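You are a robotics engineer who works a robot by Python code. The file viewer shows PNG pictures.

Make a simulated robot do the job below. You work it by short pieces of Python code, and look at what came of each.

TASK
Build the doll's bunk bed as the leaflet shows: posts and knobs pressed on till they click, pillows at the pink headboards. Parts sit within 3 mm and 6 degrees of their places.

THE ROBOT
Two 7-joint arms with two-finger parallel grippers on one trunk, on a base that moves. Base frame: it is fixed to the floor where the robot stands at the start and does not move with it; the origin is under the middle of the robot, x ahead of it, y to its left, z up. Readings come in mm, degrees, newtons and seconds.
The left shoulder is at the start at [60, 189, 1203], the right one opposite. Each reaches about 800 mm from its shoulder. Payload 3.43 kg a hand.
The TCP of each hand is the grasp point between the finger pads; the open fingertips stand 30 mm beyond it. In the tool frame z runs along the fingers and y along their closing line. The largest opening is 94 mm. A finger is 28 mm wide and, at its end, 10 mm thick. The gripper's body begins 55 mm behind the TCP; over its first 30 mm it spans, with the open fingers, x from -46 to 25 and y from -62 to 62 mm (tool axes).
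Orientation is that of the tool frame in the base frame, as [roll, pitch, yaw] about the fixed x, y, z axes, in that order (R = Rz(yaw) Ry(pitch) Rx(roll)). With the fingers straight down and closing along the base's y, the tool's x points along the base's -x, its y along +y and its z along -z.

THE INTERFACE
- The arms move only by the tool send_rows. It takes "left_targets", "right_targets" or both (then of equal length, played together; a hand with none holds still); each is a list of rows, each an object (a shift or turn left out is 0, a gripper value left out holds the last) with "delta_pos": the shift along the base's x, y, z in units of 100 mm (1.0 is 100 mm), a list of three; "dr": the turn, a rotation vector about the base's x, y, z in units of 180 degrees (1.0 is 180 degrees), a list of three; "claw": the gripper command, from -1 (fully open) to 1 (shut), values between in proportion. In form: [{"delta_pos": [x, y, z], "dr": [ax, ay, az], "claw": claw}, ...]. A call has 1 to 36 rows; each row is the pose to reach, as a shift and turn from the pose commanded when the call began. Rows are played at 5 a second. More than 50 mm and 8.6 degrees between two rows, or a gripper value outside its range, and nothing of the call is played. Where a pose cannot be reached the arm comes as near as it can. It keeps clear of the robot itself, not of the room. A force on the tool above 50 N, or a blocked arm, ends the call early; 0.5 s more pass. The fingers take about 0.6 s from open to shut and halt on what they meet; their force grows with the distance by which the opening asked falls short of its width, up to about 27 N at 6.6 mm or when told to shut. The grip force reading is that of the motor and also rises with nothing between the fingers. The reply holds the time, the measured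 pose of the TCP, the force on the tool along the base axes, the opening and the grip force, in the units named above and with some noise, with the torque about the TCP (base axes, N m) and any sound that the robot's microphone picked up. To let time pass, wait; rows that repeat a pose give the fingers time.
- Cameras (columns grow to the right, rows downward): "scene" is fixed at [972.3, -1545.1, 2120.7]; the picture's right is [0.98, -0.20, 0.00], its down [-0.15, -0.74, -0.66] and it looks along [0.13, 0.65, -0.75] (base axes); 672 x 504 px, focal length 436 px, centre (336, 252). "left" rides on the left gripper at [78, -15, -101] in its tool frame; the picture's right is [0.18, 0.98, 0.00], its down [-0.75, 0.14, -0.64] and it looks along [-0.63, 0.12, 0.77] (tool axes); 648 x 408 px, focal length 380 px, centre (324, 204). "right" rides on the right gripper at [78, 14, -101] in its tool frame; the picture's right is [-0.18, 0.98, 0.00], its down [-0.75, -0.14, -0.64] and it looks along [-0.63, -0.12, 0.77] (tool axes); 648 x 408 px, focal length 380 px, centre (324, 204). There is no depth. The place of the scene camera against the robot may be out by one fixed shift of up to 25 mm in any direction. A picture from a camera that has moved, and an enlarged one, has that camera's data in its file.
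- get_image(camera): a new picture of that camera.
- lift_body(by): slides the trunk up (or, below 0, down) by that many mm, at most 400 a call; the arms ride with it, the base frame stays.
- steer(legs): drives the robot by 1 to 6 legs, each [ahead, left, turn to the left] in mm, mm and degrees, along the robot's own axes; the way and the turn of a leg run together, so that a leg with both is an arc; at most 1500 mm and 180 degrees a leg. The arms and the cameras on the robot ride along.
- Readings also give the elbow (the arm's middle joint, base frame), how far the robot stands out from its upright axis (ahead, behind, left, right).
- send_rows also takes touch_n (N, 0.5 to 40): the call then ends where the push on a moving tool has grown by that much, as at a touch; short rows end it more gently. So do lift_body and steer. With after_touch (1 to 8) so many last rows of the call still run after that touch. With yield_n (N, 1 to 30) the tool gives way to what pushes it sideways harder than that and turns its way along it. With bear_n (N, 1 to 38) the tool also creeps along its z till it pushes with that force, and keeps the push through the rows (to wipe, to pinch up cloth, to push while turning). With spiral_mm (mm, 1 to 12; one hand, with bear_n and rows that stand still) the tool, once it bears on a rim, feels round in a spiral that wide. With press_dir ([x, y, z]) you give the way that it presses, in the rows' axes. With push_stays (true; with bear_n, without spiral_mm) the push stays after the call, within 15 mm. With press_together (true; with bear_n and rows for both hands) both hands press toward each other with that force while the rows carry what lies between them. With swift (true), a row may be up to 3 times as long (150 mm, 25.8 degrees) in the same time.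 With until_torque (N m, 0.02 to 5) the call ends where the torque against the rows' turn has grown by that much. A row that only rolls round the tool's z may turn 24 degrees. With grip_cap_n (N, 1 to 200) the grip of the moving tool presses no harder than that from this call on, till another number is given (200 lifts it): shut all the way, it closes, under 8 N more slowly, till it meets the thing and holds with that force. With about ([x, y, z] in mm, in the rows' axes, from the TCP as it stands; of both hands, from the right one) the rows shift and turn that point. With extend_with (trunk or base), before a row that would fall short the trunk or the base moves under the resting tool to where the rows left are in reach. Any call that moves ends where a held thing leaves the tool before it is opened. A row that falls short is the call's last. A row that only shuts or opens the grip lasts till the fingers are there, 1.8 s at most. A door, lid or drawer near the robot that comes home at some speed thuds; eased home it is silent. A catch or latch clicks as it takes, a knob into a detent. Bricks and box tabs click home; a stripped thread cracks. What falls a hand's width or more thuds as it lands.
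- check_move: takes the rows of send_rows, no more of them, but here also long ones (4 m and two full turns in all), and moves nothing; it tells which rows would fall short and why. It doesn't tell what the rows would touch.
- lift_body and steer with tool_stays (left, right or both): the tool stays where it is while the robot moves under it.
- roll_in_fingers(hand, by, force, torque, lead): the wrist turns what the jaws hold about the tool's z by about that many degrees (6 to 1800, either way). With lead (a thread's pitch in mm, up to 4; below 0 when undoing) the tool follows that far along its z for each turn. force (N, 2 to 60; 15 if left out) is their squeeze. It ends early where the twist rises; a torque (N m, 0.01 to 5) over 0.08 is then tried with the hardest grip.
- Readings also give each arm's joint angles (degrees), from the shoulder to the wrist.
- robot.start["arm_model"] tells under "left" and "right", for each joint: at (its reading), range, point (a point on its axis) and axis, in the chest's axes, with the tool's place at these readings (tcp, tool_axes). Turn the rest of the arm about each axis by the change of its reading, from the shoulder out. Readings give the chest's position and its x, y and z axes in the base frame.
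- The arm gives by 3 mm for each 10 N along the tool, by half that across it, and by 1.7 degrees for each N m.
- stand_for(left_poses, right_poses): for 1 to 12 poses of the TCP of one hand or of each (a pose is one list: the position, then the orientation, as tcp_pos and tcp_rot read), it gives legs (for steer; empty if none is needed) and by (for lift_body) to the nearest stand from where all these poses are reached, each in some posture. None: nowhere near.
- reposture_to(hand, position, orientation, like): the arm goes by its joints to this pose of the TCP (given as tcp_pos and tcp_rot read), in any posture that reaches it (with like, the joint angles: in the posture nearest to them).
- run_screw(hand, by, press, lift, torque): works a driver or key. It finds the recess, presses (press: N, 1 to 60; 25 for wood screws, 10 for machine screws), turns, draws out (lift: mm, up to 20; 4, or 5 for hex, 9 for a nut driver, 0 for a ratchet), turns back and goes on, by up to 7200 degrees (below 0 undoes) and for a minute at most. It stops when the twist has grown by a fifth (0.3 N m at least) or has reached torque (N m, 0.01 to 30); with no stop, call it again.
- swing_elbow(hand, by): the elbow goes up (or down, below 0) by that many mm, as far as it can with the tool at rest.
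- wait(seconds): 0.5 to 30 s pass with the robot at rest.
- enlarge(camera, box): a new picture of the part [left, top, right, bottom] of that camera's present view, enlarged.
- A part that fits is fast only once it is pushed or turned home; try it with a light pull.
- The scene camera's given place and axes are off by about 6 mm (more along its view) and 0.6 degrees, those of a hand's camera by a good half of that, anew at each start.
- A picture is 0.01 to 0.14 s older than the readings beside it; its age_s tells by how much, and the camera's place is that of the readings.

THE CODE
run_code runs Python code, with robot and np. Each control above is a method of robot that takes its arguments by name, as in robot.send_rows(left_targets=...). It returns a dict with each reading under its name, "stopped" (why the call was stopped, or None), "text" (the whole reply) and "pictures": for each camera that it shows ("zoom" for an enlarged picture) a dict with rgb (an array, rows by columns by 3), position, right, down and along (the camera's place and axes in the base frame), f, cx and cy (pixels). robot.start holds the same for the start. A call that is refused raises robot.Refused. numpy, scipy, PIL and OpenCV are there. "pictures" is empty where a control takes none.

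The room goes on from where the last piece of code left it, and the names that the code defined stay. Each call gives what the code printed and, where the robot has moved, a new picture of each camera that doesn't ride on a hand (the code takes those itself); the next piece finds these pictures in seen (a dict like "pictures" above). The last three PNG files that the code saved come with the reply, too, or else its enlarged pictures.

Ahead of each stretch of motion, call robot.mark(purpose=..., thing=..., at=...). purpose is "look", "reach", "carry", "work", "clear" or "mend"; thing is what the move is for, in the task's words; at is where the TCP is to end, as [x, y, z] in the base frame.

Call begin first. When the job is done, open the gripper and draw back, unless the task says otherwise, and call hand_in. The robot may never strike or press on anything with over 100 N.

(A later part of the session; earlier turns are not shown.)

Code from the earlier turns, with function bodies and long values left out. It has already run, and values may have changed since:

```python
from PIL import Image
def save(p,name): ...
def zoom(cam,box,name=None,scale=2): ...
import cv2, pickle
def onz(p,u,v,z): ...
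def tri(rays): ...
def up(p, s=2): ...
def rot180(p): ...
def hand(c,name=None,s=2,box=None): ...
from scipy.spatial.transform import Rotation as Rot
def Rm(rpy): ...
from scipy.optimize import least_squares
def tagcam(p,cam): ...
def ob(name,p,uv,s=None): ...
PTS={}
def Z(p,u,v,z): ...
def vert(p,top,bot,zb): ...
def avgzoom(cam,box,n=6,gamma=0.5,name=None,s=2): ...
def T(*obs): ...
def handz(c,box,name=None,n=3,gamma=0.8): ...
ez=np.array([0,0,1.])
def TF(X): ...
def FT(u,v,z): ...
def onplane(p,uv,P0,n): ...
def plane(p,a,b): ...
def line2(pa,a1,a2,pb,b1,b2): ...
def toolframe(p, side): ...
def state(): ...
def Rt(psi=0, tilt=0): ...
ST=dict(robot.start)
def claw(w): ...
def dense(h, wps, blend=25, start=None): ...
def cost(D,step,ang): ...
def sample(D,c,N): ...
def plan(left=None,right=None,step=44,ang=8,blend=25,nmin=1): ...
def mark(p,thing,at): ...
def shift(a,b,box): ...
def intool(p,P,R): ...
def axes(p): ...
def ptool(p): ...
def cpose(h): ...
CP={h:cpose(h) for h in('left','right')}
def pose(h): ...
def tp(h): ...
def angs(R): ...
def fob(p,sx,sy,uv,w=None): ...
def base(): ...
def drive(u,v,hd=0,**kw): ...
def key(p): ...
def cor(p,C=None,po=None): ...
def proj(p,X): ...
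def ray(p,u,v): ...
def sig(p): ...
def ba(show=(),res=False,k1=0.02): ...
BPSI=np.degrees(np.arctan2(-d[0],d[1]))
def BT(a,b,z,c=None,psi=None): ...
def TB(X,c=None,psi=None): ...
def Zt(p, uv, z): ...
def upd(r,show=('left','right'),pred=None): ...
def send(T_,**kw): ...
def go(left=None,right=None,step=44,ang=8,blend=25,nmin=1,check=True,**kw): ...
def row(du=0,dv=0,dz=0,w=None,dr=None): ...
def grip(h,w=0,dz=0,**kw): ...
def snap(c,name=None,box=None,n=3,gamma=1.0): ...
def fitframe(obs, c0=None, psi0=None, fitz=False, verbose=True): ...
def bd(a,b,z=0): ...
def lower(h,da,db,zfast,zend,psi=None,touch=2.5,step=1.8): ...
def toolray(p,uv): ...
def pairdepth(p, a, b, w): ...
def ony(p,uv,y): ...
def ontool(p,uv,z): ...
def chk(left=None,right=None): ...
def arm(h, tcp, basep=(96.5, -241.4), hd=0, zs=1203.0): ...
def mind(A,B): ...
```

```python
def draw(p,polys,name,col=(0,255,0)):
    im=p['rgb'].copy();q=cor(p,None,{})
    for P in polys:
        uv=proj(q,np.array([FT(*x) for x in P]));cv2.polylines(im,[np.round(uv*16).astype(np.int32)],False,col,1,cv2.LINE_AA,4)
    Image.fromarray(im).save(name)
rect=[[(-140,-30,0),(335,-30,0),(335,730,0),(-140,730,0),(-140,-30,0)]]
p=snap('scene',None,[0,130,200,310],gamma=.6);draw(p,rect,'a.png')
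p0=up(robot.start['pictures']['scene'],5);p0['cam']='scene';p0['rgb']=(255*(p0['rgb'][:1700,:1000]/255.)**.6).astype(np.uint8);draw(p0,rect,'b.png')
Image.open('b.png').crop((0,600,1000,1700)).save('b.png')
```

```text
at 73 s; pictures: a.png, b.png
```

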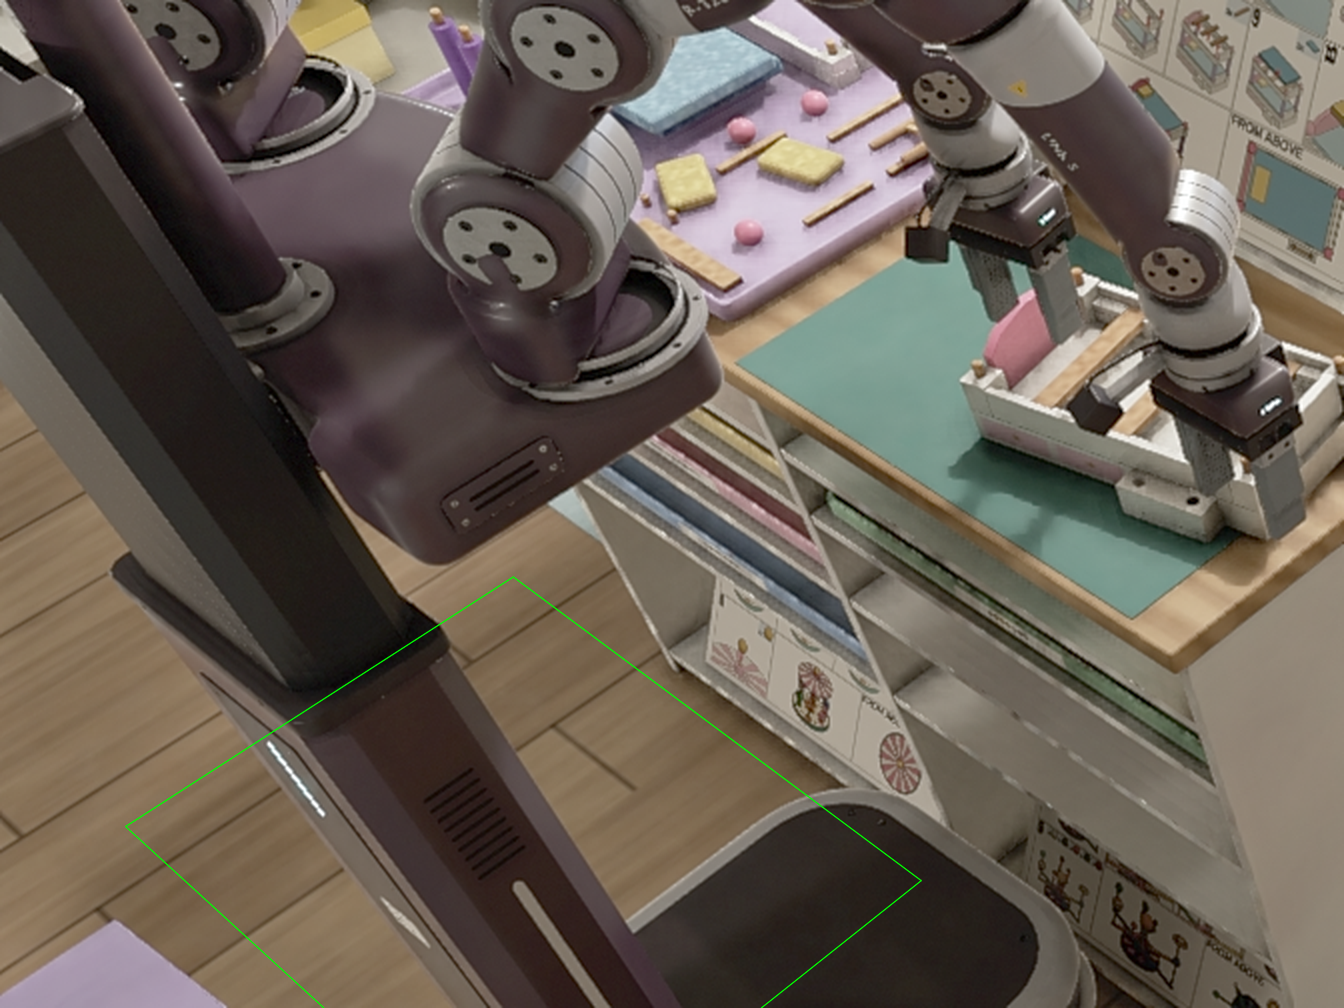

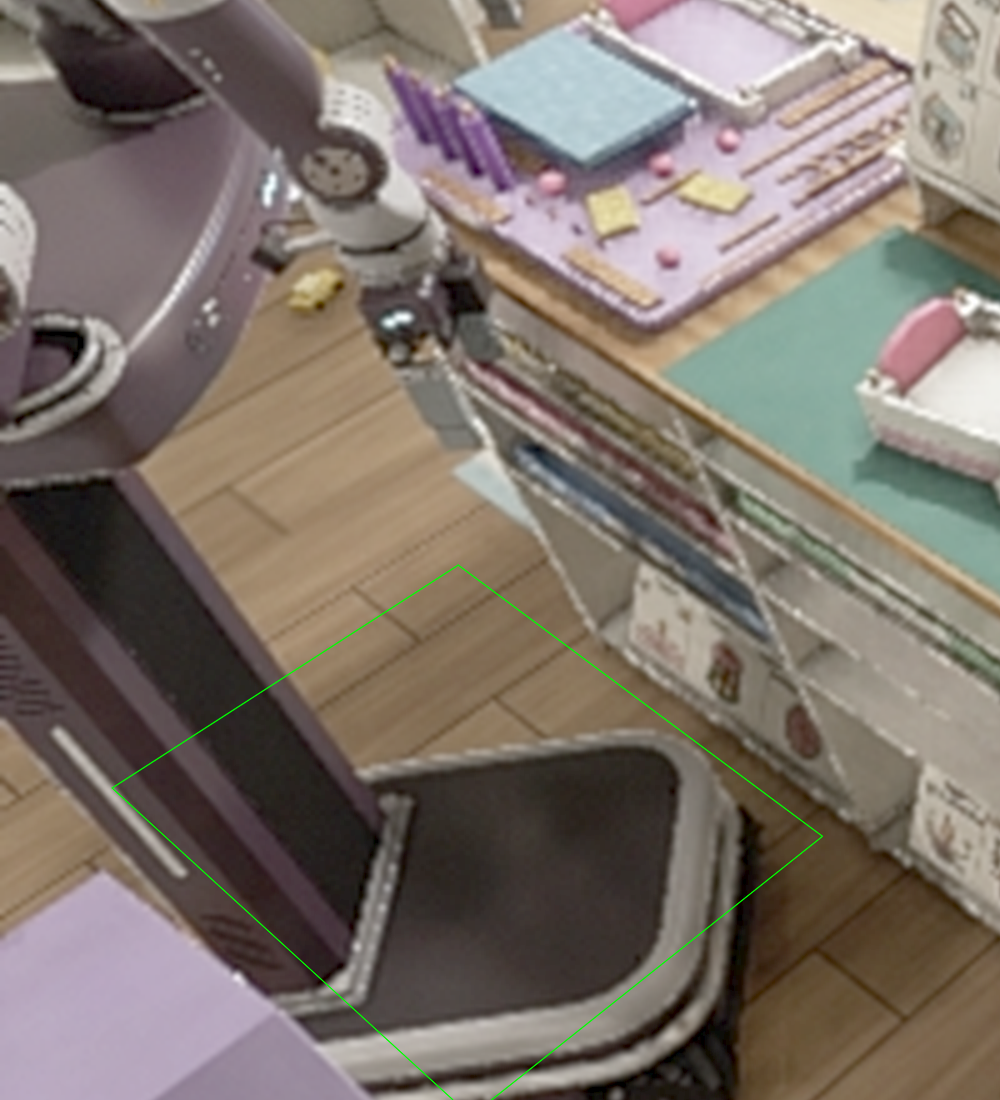

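```python
mark('reach','mattress',(466,293,829))
go(left=[((466,-450,930),Rt(0),90)],right=[((560,-640,950),Rt(-50),20),((634,-450,930),Rt(-90),0)],blend=60)
drive(96.5,502,0.0)
H1=snap('left','a.png');H2=snap('right','b.png')
```

```text
t=76.6 stopped= 
left: T[ 466.1 -449.3  930.2] (meas[0.1 0.6 0.2]) ang[-0.06, 0.14, -0.0] w89.9 g0.1 F[-0.5 -1.2 -0.1] M[0.01, -0.02, -0.01]
right: T[ 634.  -451.1  931. ] (meas[-0.  -0.1  0.1]) ang[-0.07, -0.14, -89.95] w0.2 g21.5 F[ 0.2 -0.1  1.4] M[-0.02, -0.01, 0.0]
t=80.7 stopped= 
left: T[466.9 268.9 929.9] (meas[0. 0. 0.]) ang[0.01, 0.02, -1.41] w89.9 g0.0 F[-0.3 -0.3 -0.5] M[-0.0, 0.01, -0.02]
right: T[633.9 263.2 931.2] (meas[0. 0. 0.]) ang[-0.08, -0.05, -91.4] w0.2 g21.7 F[ 0.1 -1.2  0.5] M[-0.02, -0.01, -0.03]
base (array([102. , 481.6]), np.float64(-1.0175992370507263)) [-247.4, 428.2, 41.2]
at 81 s; pictures: scene, a.png, b.png
```

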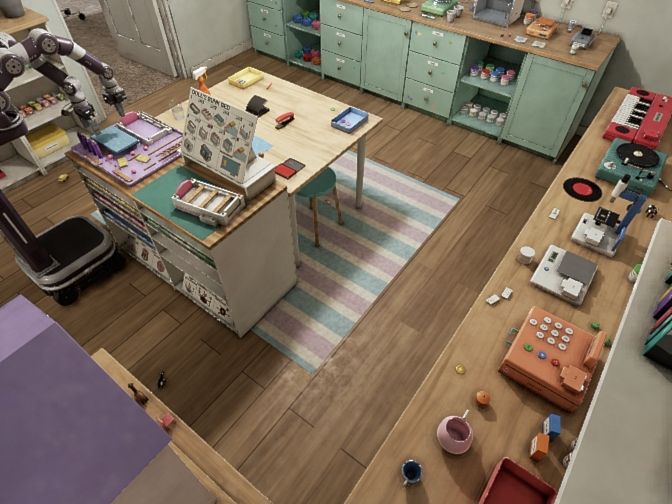

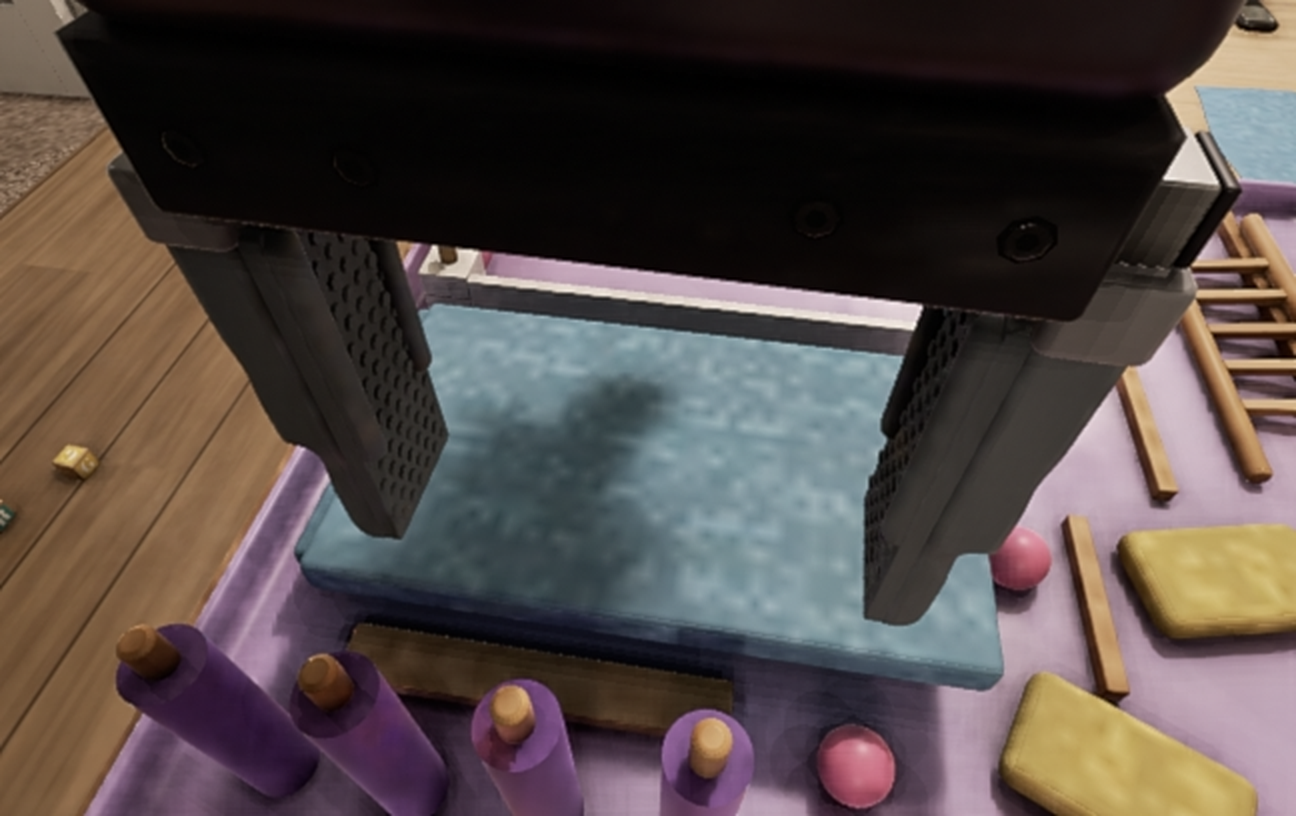

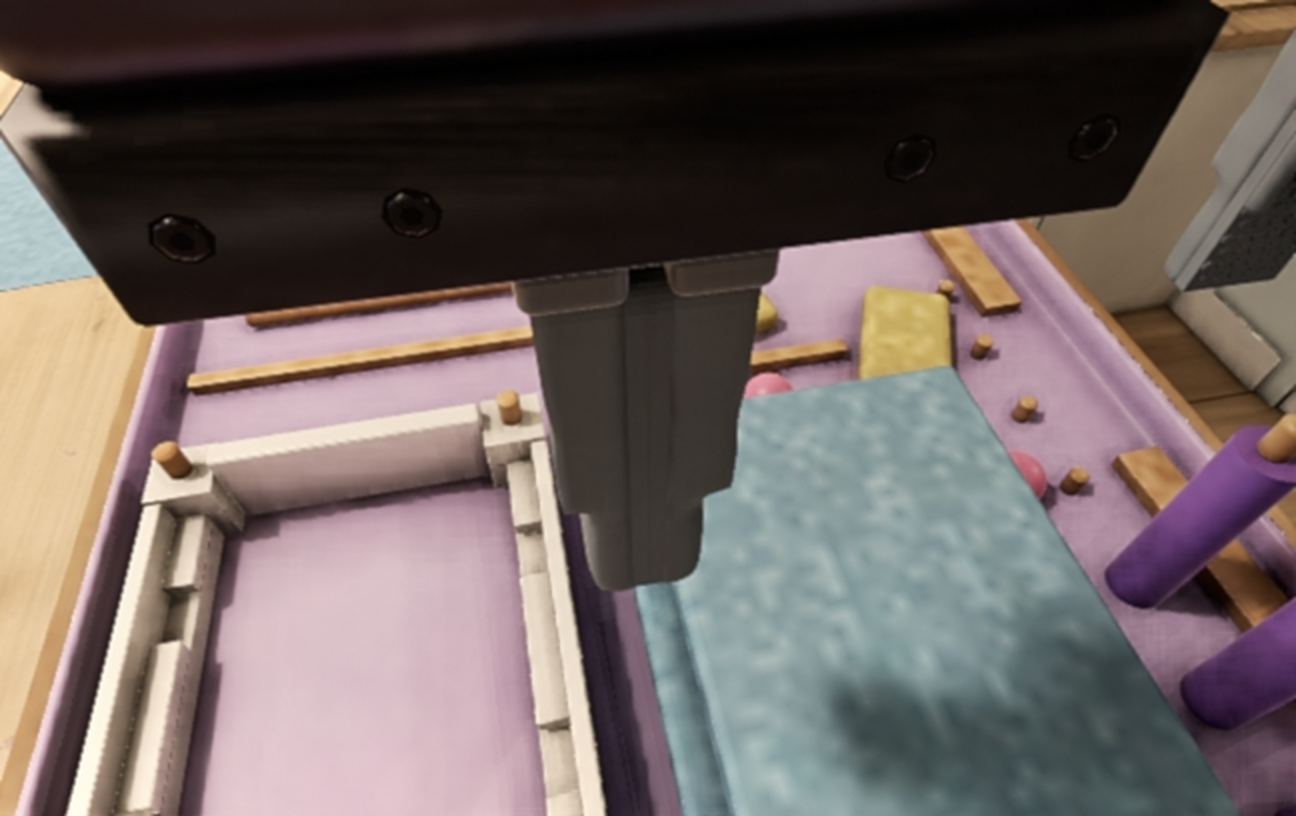

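```python
H1a=snap('left','a.png',[40,250,290,408],gamma=.7);H1b=snap('left','b.png',[300,250,550,408],gamma=.7);H2a=snap('right','c.png',[230,170,560,408],gamma=.8)
print('pegs',Zt(H2,(508,399),808),TF(PTS['pegNF']),Zt(H2,(164,451),808),TF(PTS['pegFF']))
print('posts',[Zt(H1,uv,862) for uv in [(136,641),(317,671),(511,703),(711,737)]],[TF(PTS['post%d'%i]) for i in(1,2,3)])
```

```text
pegs [661.2 142.3 808. ] [662.3 140.3 808.1] [787.1 141.2 808. ] [788.  139.3 808.2]
posts [array([438.5, 383.4, 862. ]), array([438.5, 338.5, 862. ]), array([438.6, 292.9, 862. ]), array([438.4, 248.3, 862. ])] [array([438.2, 383.6, 861.8]), array([438.3, 338.5, 861.9]), array([438.1, 294. , 861.6])]
at 81 s; pictures: a.png, b.png, c.png
```

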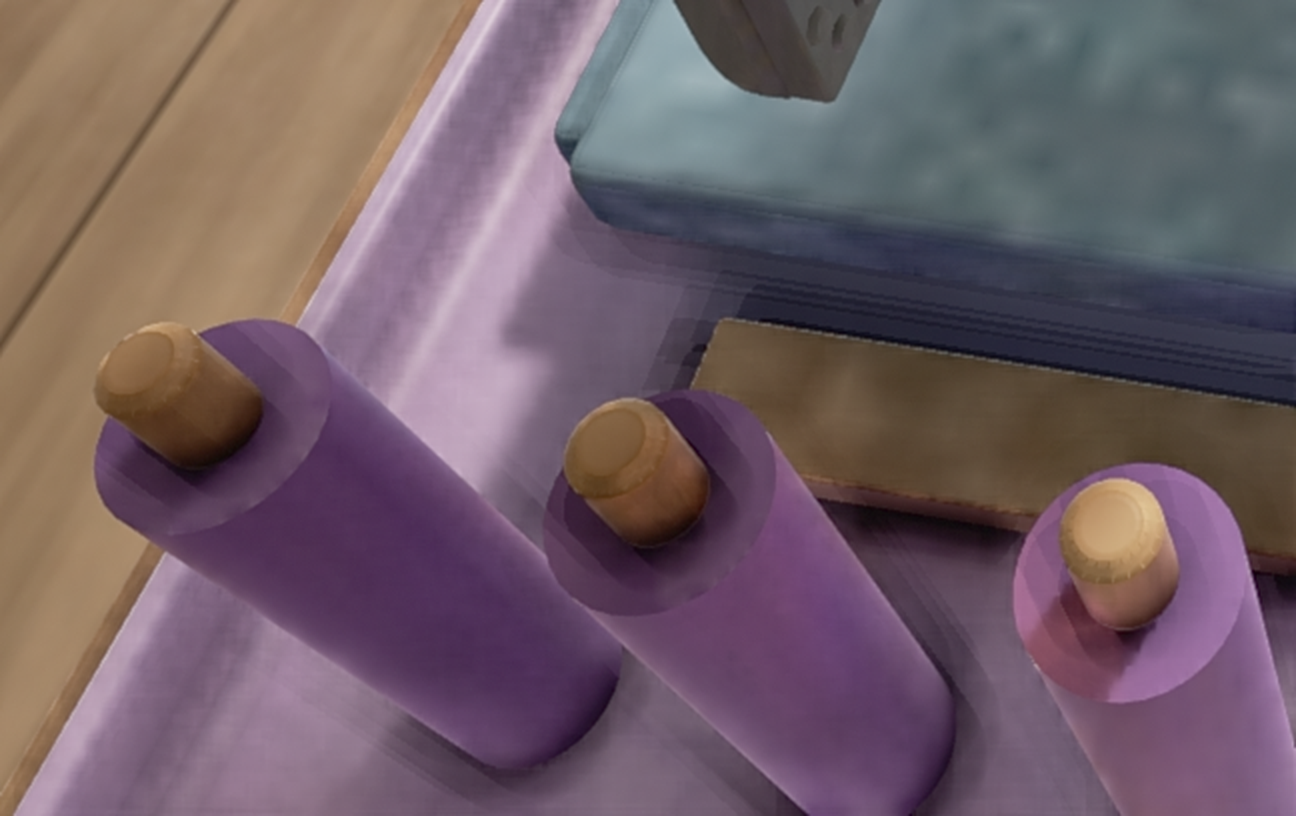

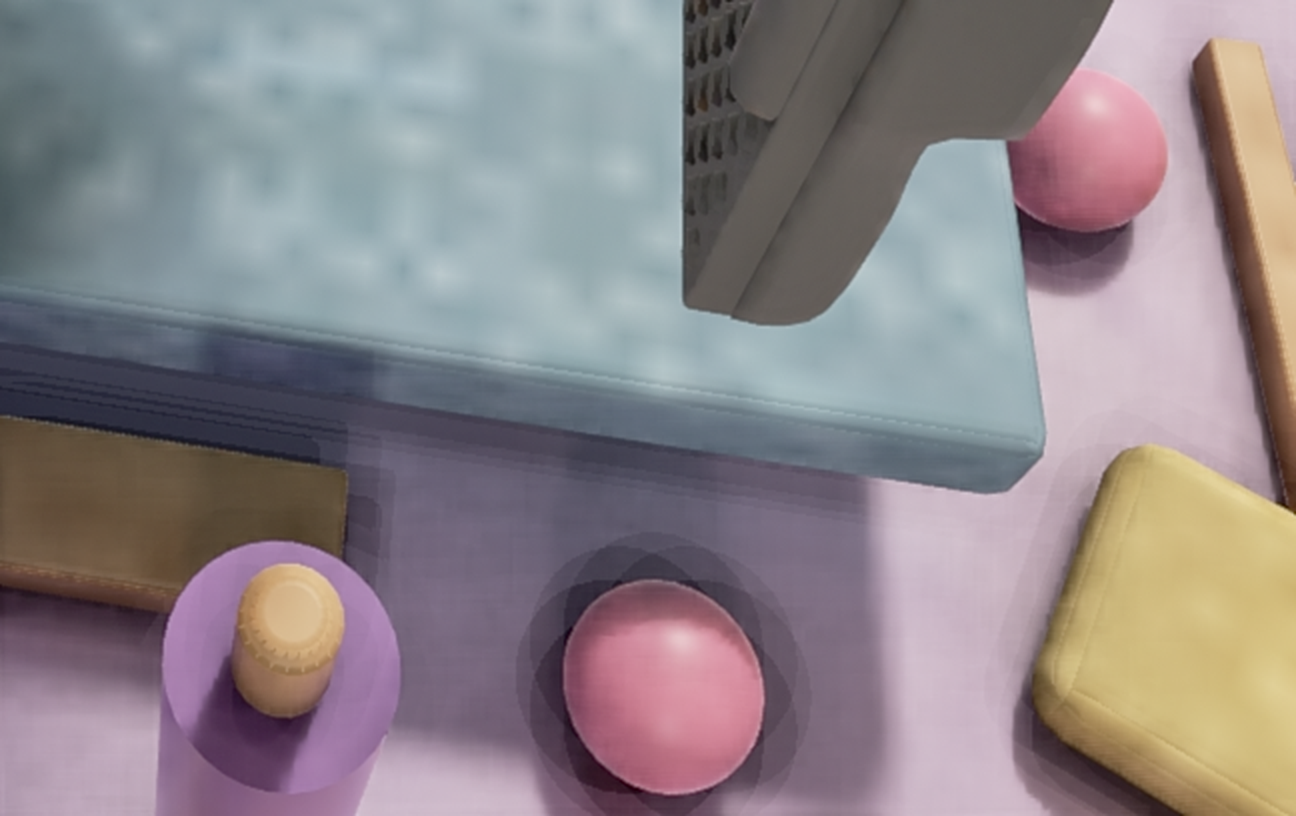

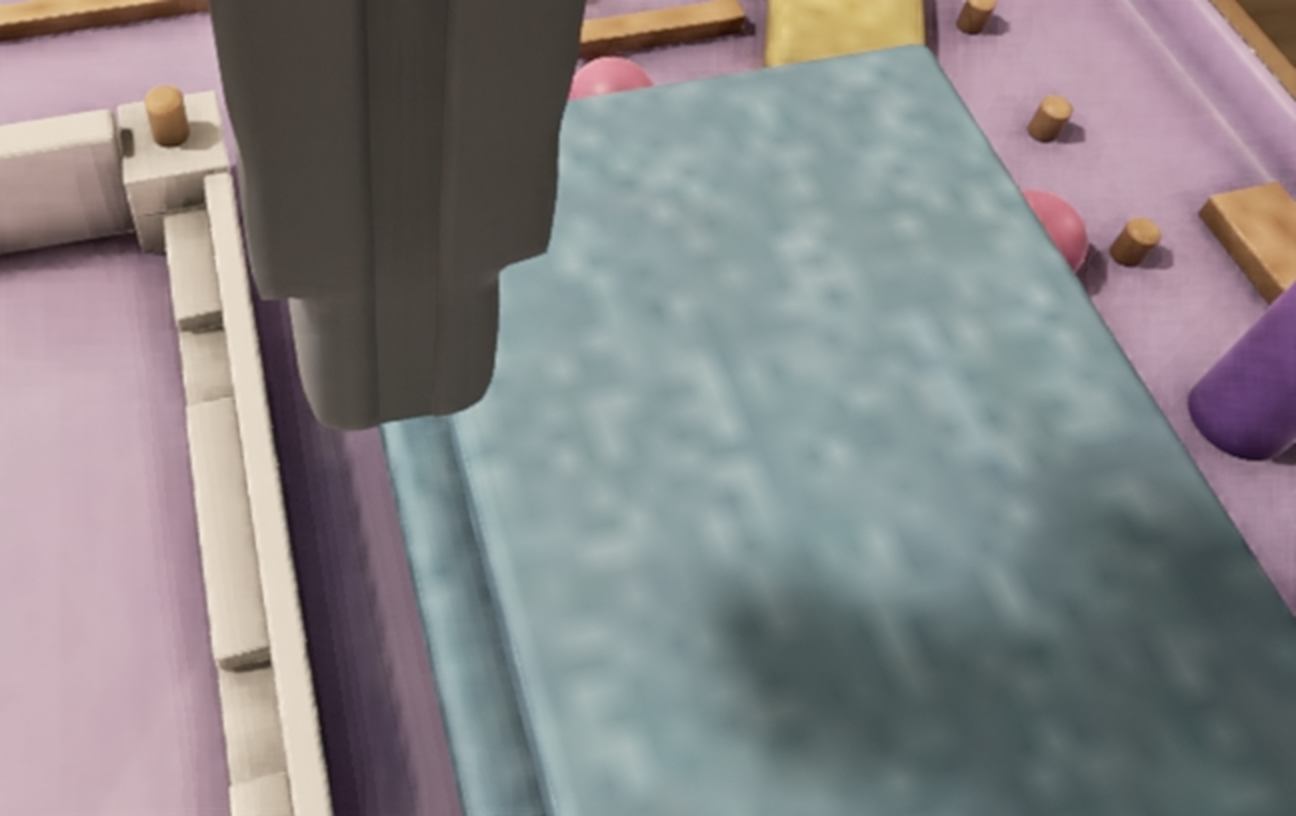

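```python
print('near top edge',[Zt(p,uv,806) for p,uv in [(H1a,(573,176)),(H1a,(1200,277)),(H1b,(200,322)),(H1b,(1040,448))]])
print('near bottom edge',[Zt(p,uv,795) for p,uv in [(H1a,(610,227)),(H1a,(1200,321)),(H1b,(200,373)),(H1b,(990,492))]])
print('ends',Zt(H1a,(610,100),806.5),Zt(H1a,(650,20),806.5),Zt(H1b,(1004,145),806.5),Zt(H1b,(1044,430),806.5))
print('right cam: far edge',Zt(H2a,(450,420),806),Zt(H2a,(552,810),806),'near edge',Zt(H2a,(960,90),806.5),Zt(H2a,(1290,607),806.5),'end',Zt(H2a,(600,94),806.5),Zt(H2a,(900,46),806.5),'low far',Zt(H2a,(381,430),791.5),Zt(H2a,(466,810),791.5))
print('left cam far edge',Zt(H1,(500,311),806.5),Zt(H1,(880,354),806.5))
print('slat2',[Zt(p,uv,773.5) for p,uv in [(H1a,(719,318)),(H1b,(347,471)),(H1a,(830,482)),(H1b,(100,582))]])
o,d=plane(H1b,(200,322),(1040,448));print([TF(onplane(H2a,uv,o,d)) for uv in [(960,90),(1290,607)]])
```

```text
near top edge [array([487.7, 386.5, 806. ]), array([487. , 303.5, 806. ]), array([487.9, 260.7, 806. ]), array([488.1, 161.4, 806. ])]
near bottom edge [array([486.4, 384.7, 795. ]), array([486. , 304.4, 795. ]), array([486.1, 260.1, 795. ]), array([486.5, 163.6, 795. ])]
ends [498.8 386.4 806.5] [511.4 386.4 806.5] [528.3 160.6 806.5] [490.1 160.8 806.5]
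right cam: far edge [615.8 231.6 806. ] [615.6 299.9 806. ] near edge [481.9 175.6 806.5] [482.7 296.1 806.5] end [563.4 159.6 806.5] [489.2 159.9 806.5] low far [627.8 223.8 791.5] [627.5 294.2 791.5]
left cam far edge [619.1 356.3 806.5] [619.  192.9 806.5]
slat2 [array([484.9, 375.4, 773.5]), array([485. , 239.6, 773.5]), array([465.5, 351.7, 773.5]), array([465.7, 269.6, 773.5])]
[array([485.6, 179.3, 811.5]), array([485.7, 297. , 810.6])]
at 81 s; pictures: none, as the robot has not moved
```

```python
go(left=[((468.3,293.5,905),Rt(0)),((468.3,293.5,850),)],right=[((630.5,293.5,905),Rt(-90)),((630.5,293.5,850),)],step=30,blend=10)
H3=snap('left','a.png');H4=snap('right','b.png')
```

```text
t=82.2 stopped= 
left: T[468.5 296.9 850.7] (meas[0.1 0.1 0.3]) ang[-0.26, -0.07, -0.19] w89.9 g0.2 F[-0.2  0.5  0. ] M[0.0, -0.04, -0.02]
right: T[630.  294.4 849.5] (meas[-0.2  0.3 -0.2]) ang[-0.24, -0.12, -90.07] w0.2 g21.0 F[ 0.1  1.4 -0.2] M[-0.01, -0.03, 0.02]
at 82 s; pictures: scene, a.png, b.png
```

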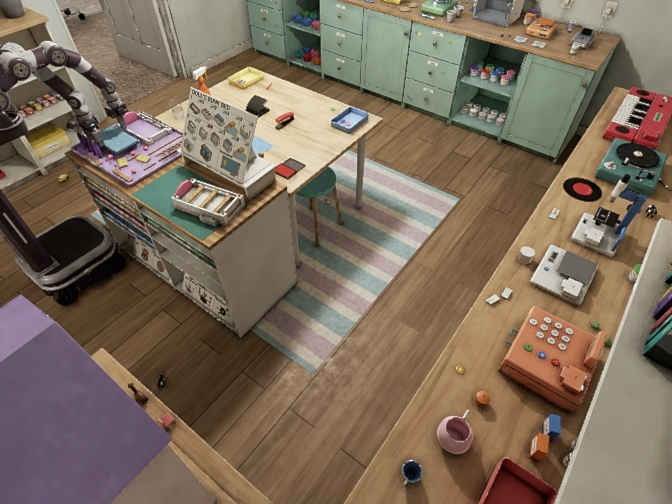

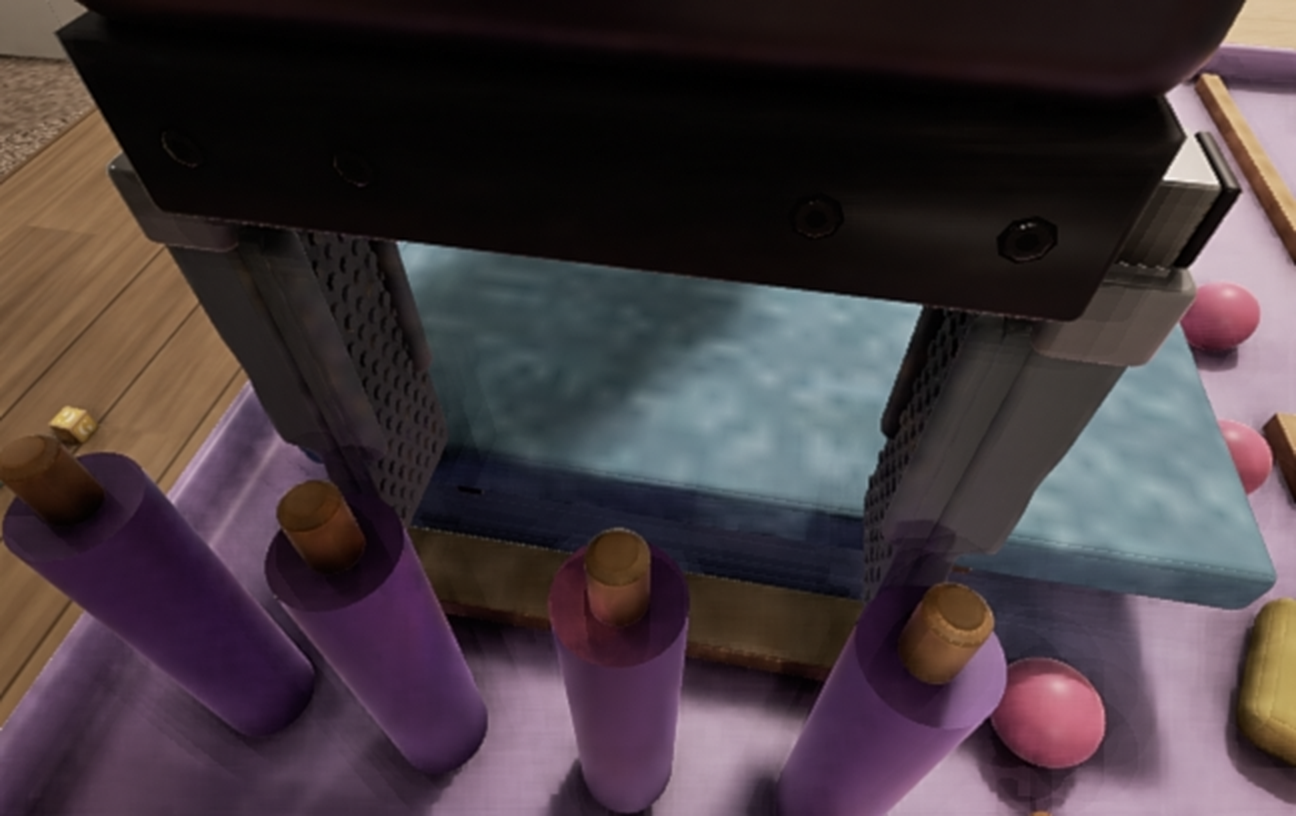

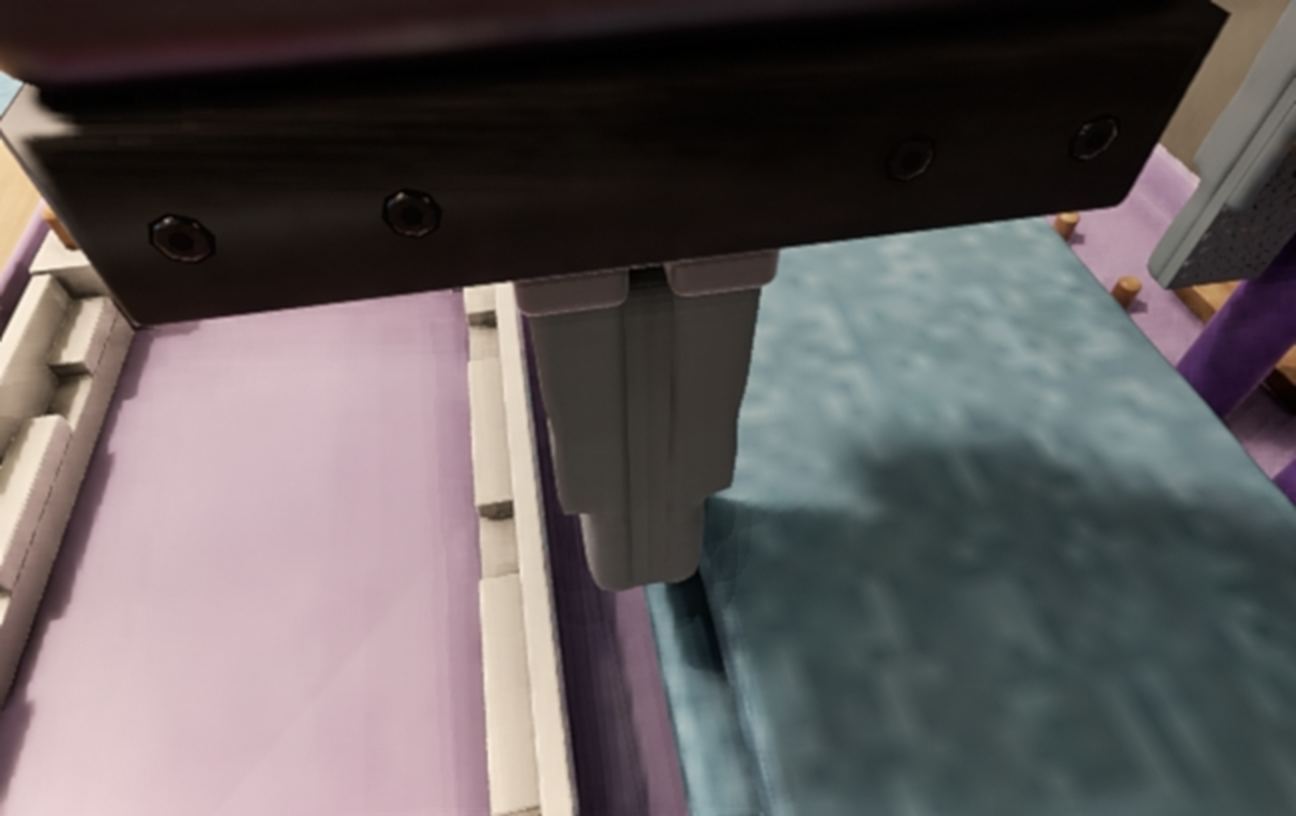

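```python
def Tt(*obs):
    X,e=tri([ray(cor(p,None,{}),*uv) for p,uv in obs]);return TF(X),e
H3z=snap('left','a.png',[470,200,648,330],gamma=.7)
print(Tt((H1b,(1042,448)),(H3,(1274,578))),Tt((H1b,(995,492)),(H3,(1240,609))))
o,d=plane(H3,(500,456),(1100,555));print([TF(onplane(H4,uv,o,d)) for uv in [(1060,237),(1290,505)]])
print(Zt(H4,(722,620),809),Zt(H4,(775,810),809),Zt(H3,(500,456),809),Zt(H3,(1100,555),809))
```

```text
(array([487.5, 161.5, 807.1]), [0.17, 0.17]) (array([485.2, 163.5, 796.9]), [0.6, 0.6])
[array([485.5, 212.8, 808.6]), array([486.5, 309.9, 809. ])]
[616.2 312.9 809. ] [615.8 347.4 809. ] [486.7 333.4 809. ] [485.  198.3 809. ]
at 82 s; pictures: a.png
```

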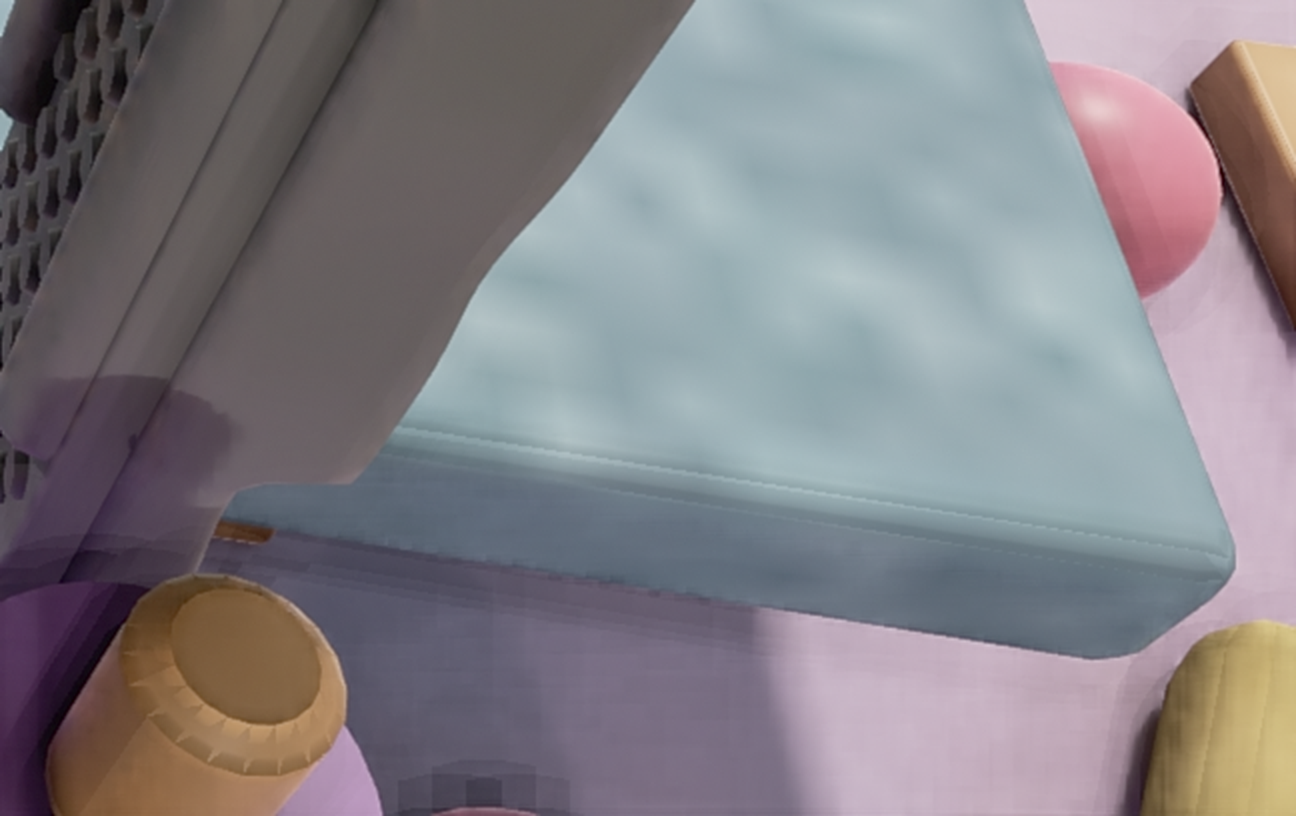

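```python
l,r_=tp('left'),tp('right')
go(left=[((l[0]+0.7,l[1]-1.5,831),)],right=[((r_[0],r_[1],830),)],step=5,touch_n=4)
assert not ST['stopped']
def mid(): return ((CP['left'][0]-CP['right'][0])/2).tolist()
mark('work','mattress',(472,295,831))
send({'left_targets':[row()]*6,'right_targets':[row()]*6},bear_n=8,press_together=True,about=mid())
H5=snap('left','a.png');H6=snap('right','b.png')
```

```text
t=83.7 stopped= 
left: T[469.2 293.3 830.9] (meas[ 0.  -0.1 -0.1]) ang[-0.27, -0.07, -0.17] w89.9 g0.1 F[-1.  -0.7  0.1] M[-0.02, 0.02, 0.02]
right: T[630.5 294.3 830.4] (meas[ 0.5 -0.1  0.4]) ang[-0.24, -0.12, -90.1] w0.2 g21.1 F[-0.3  0.4  0.4] M[0.01, 0.01, -0.03]
t=85.1 stopped= {'left_mean force': [-3.19, -3.65, -0.12], 'right_mean force': [3.22, 3.48, -0.3]}
left: T[473.4 294.  830.3] (meas[0. 0. 0.]) ang[-0.19, 0.45, -0.29] w89.9 g0.1 F[-8.2 -0.2  0.3] M[-0.03, 0.18, -0.08]
right: T[628.1 294.3 830.8] (meas[0. 0. 0.]) ang[0.5, -0.03, -90.17] w0.2 g20.9 F[7.8 1.1 0. ] M[-0.01, -0.22, 0.01]
at 85 s; pictures: scene, a.png, b.png
```

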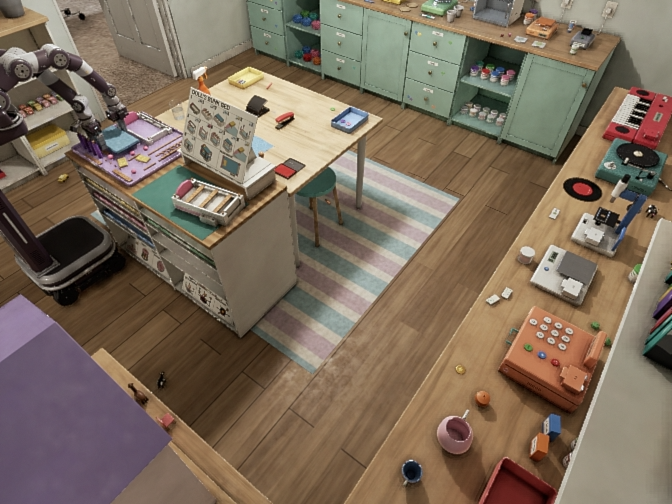

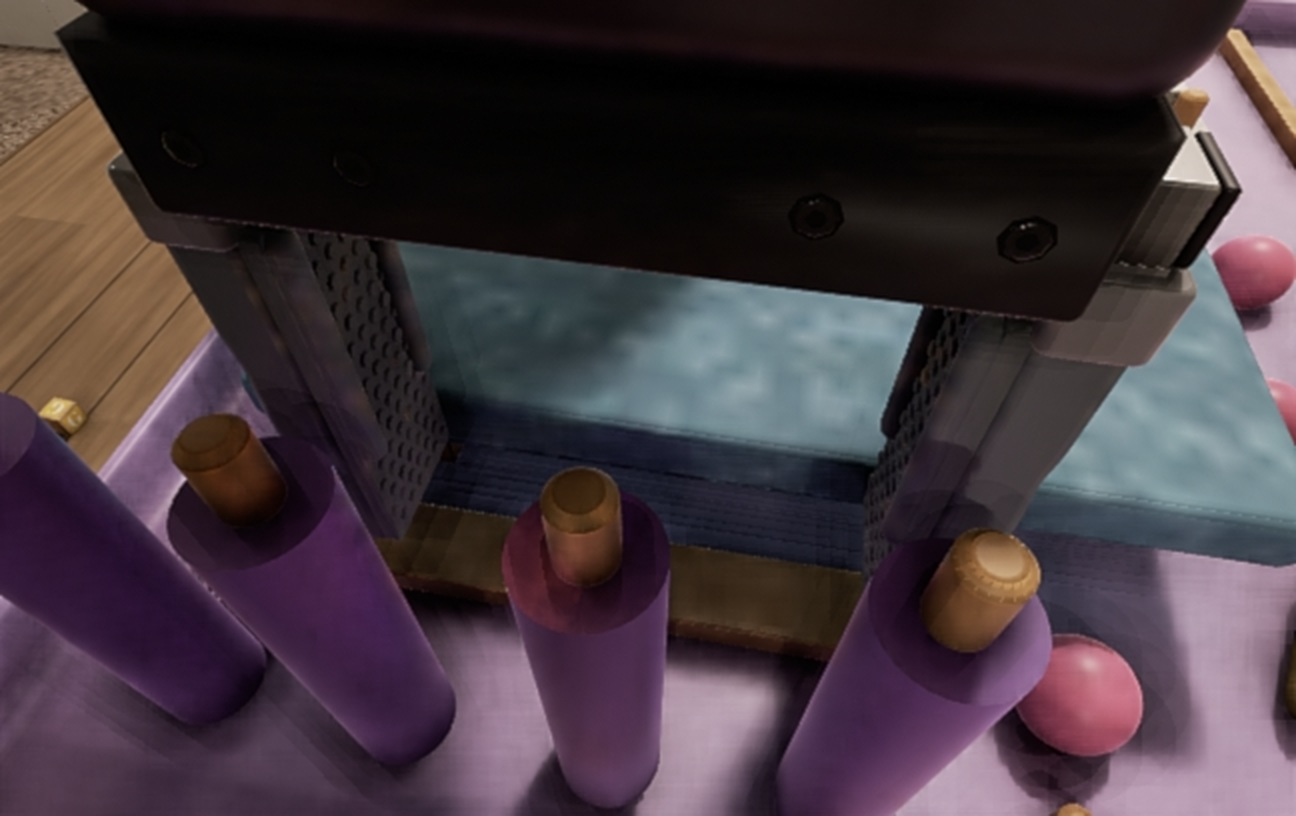

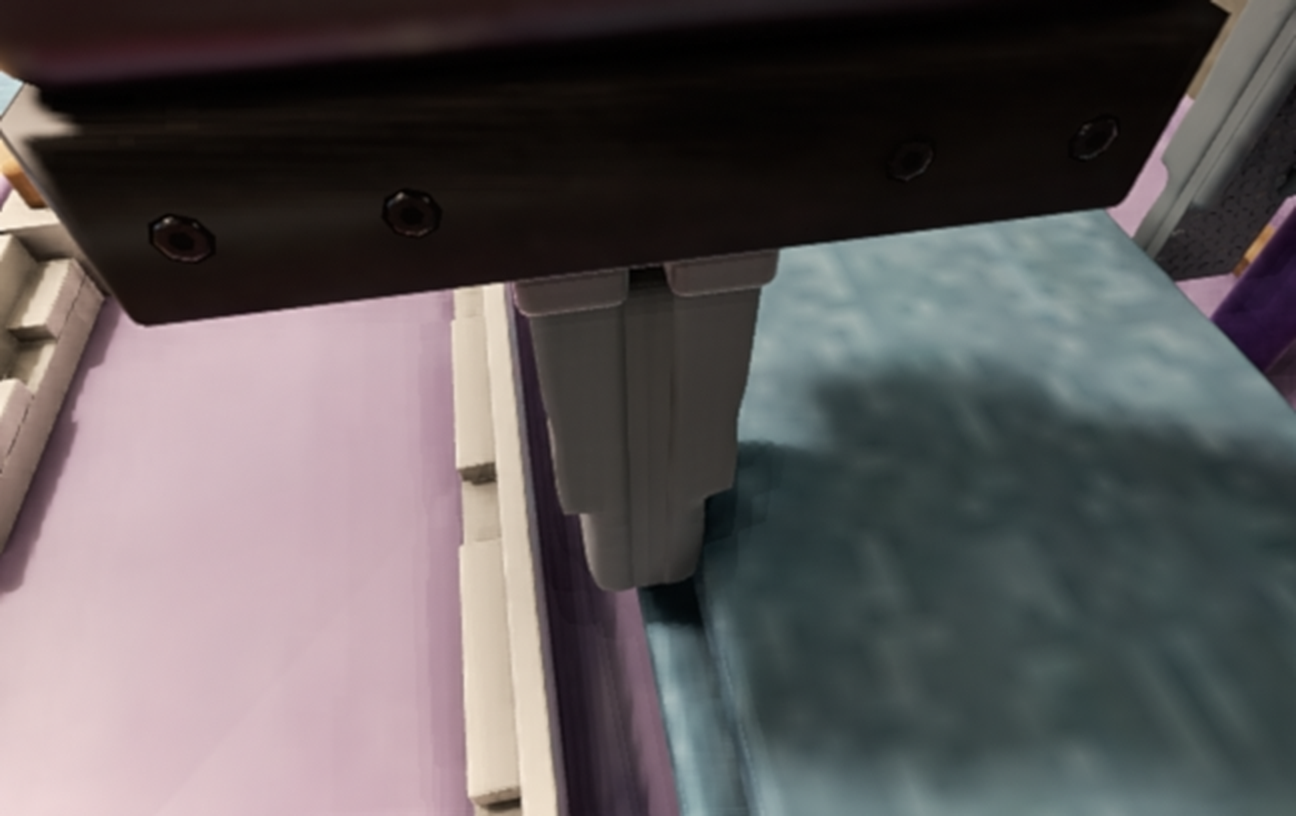

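```python
def both(rows,n=8,**kw): return send({'left_targets':rows,'right_targets':rows},bear_n=n,press_together=True,about=mid(),**kw)
mark('carry','mattress',BT(-79,20,851))
both([row(dz=z) for z in (2,7,16,29,44,58,69,75)]);
H7=snap('left','a.png');H8=snap('right','b.png');SS=snap('scene','c.png',[75,100,175,175])
```

```text
t=87.2 stopped= 
left: T[474.  294.8 904.6] (meas[0. 0. 0.]) ang[0.01, 0.5, -0.17] w89.9 g0.1 F[-8.9  0.  -0.9] M[0.02, 0.2, -0.01]
right: T[628.4 294.4 906.3] (meas[0. 0. 0.]) ang[0.51, -0.06, -90.03] w0.2 g21.0 F[7.4 0.2 0.4] M[-0.06, -0.19, -0.02]
at 87 s; pictures: scene, a.png, b.png, c.png
```

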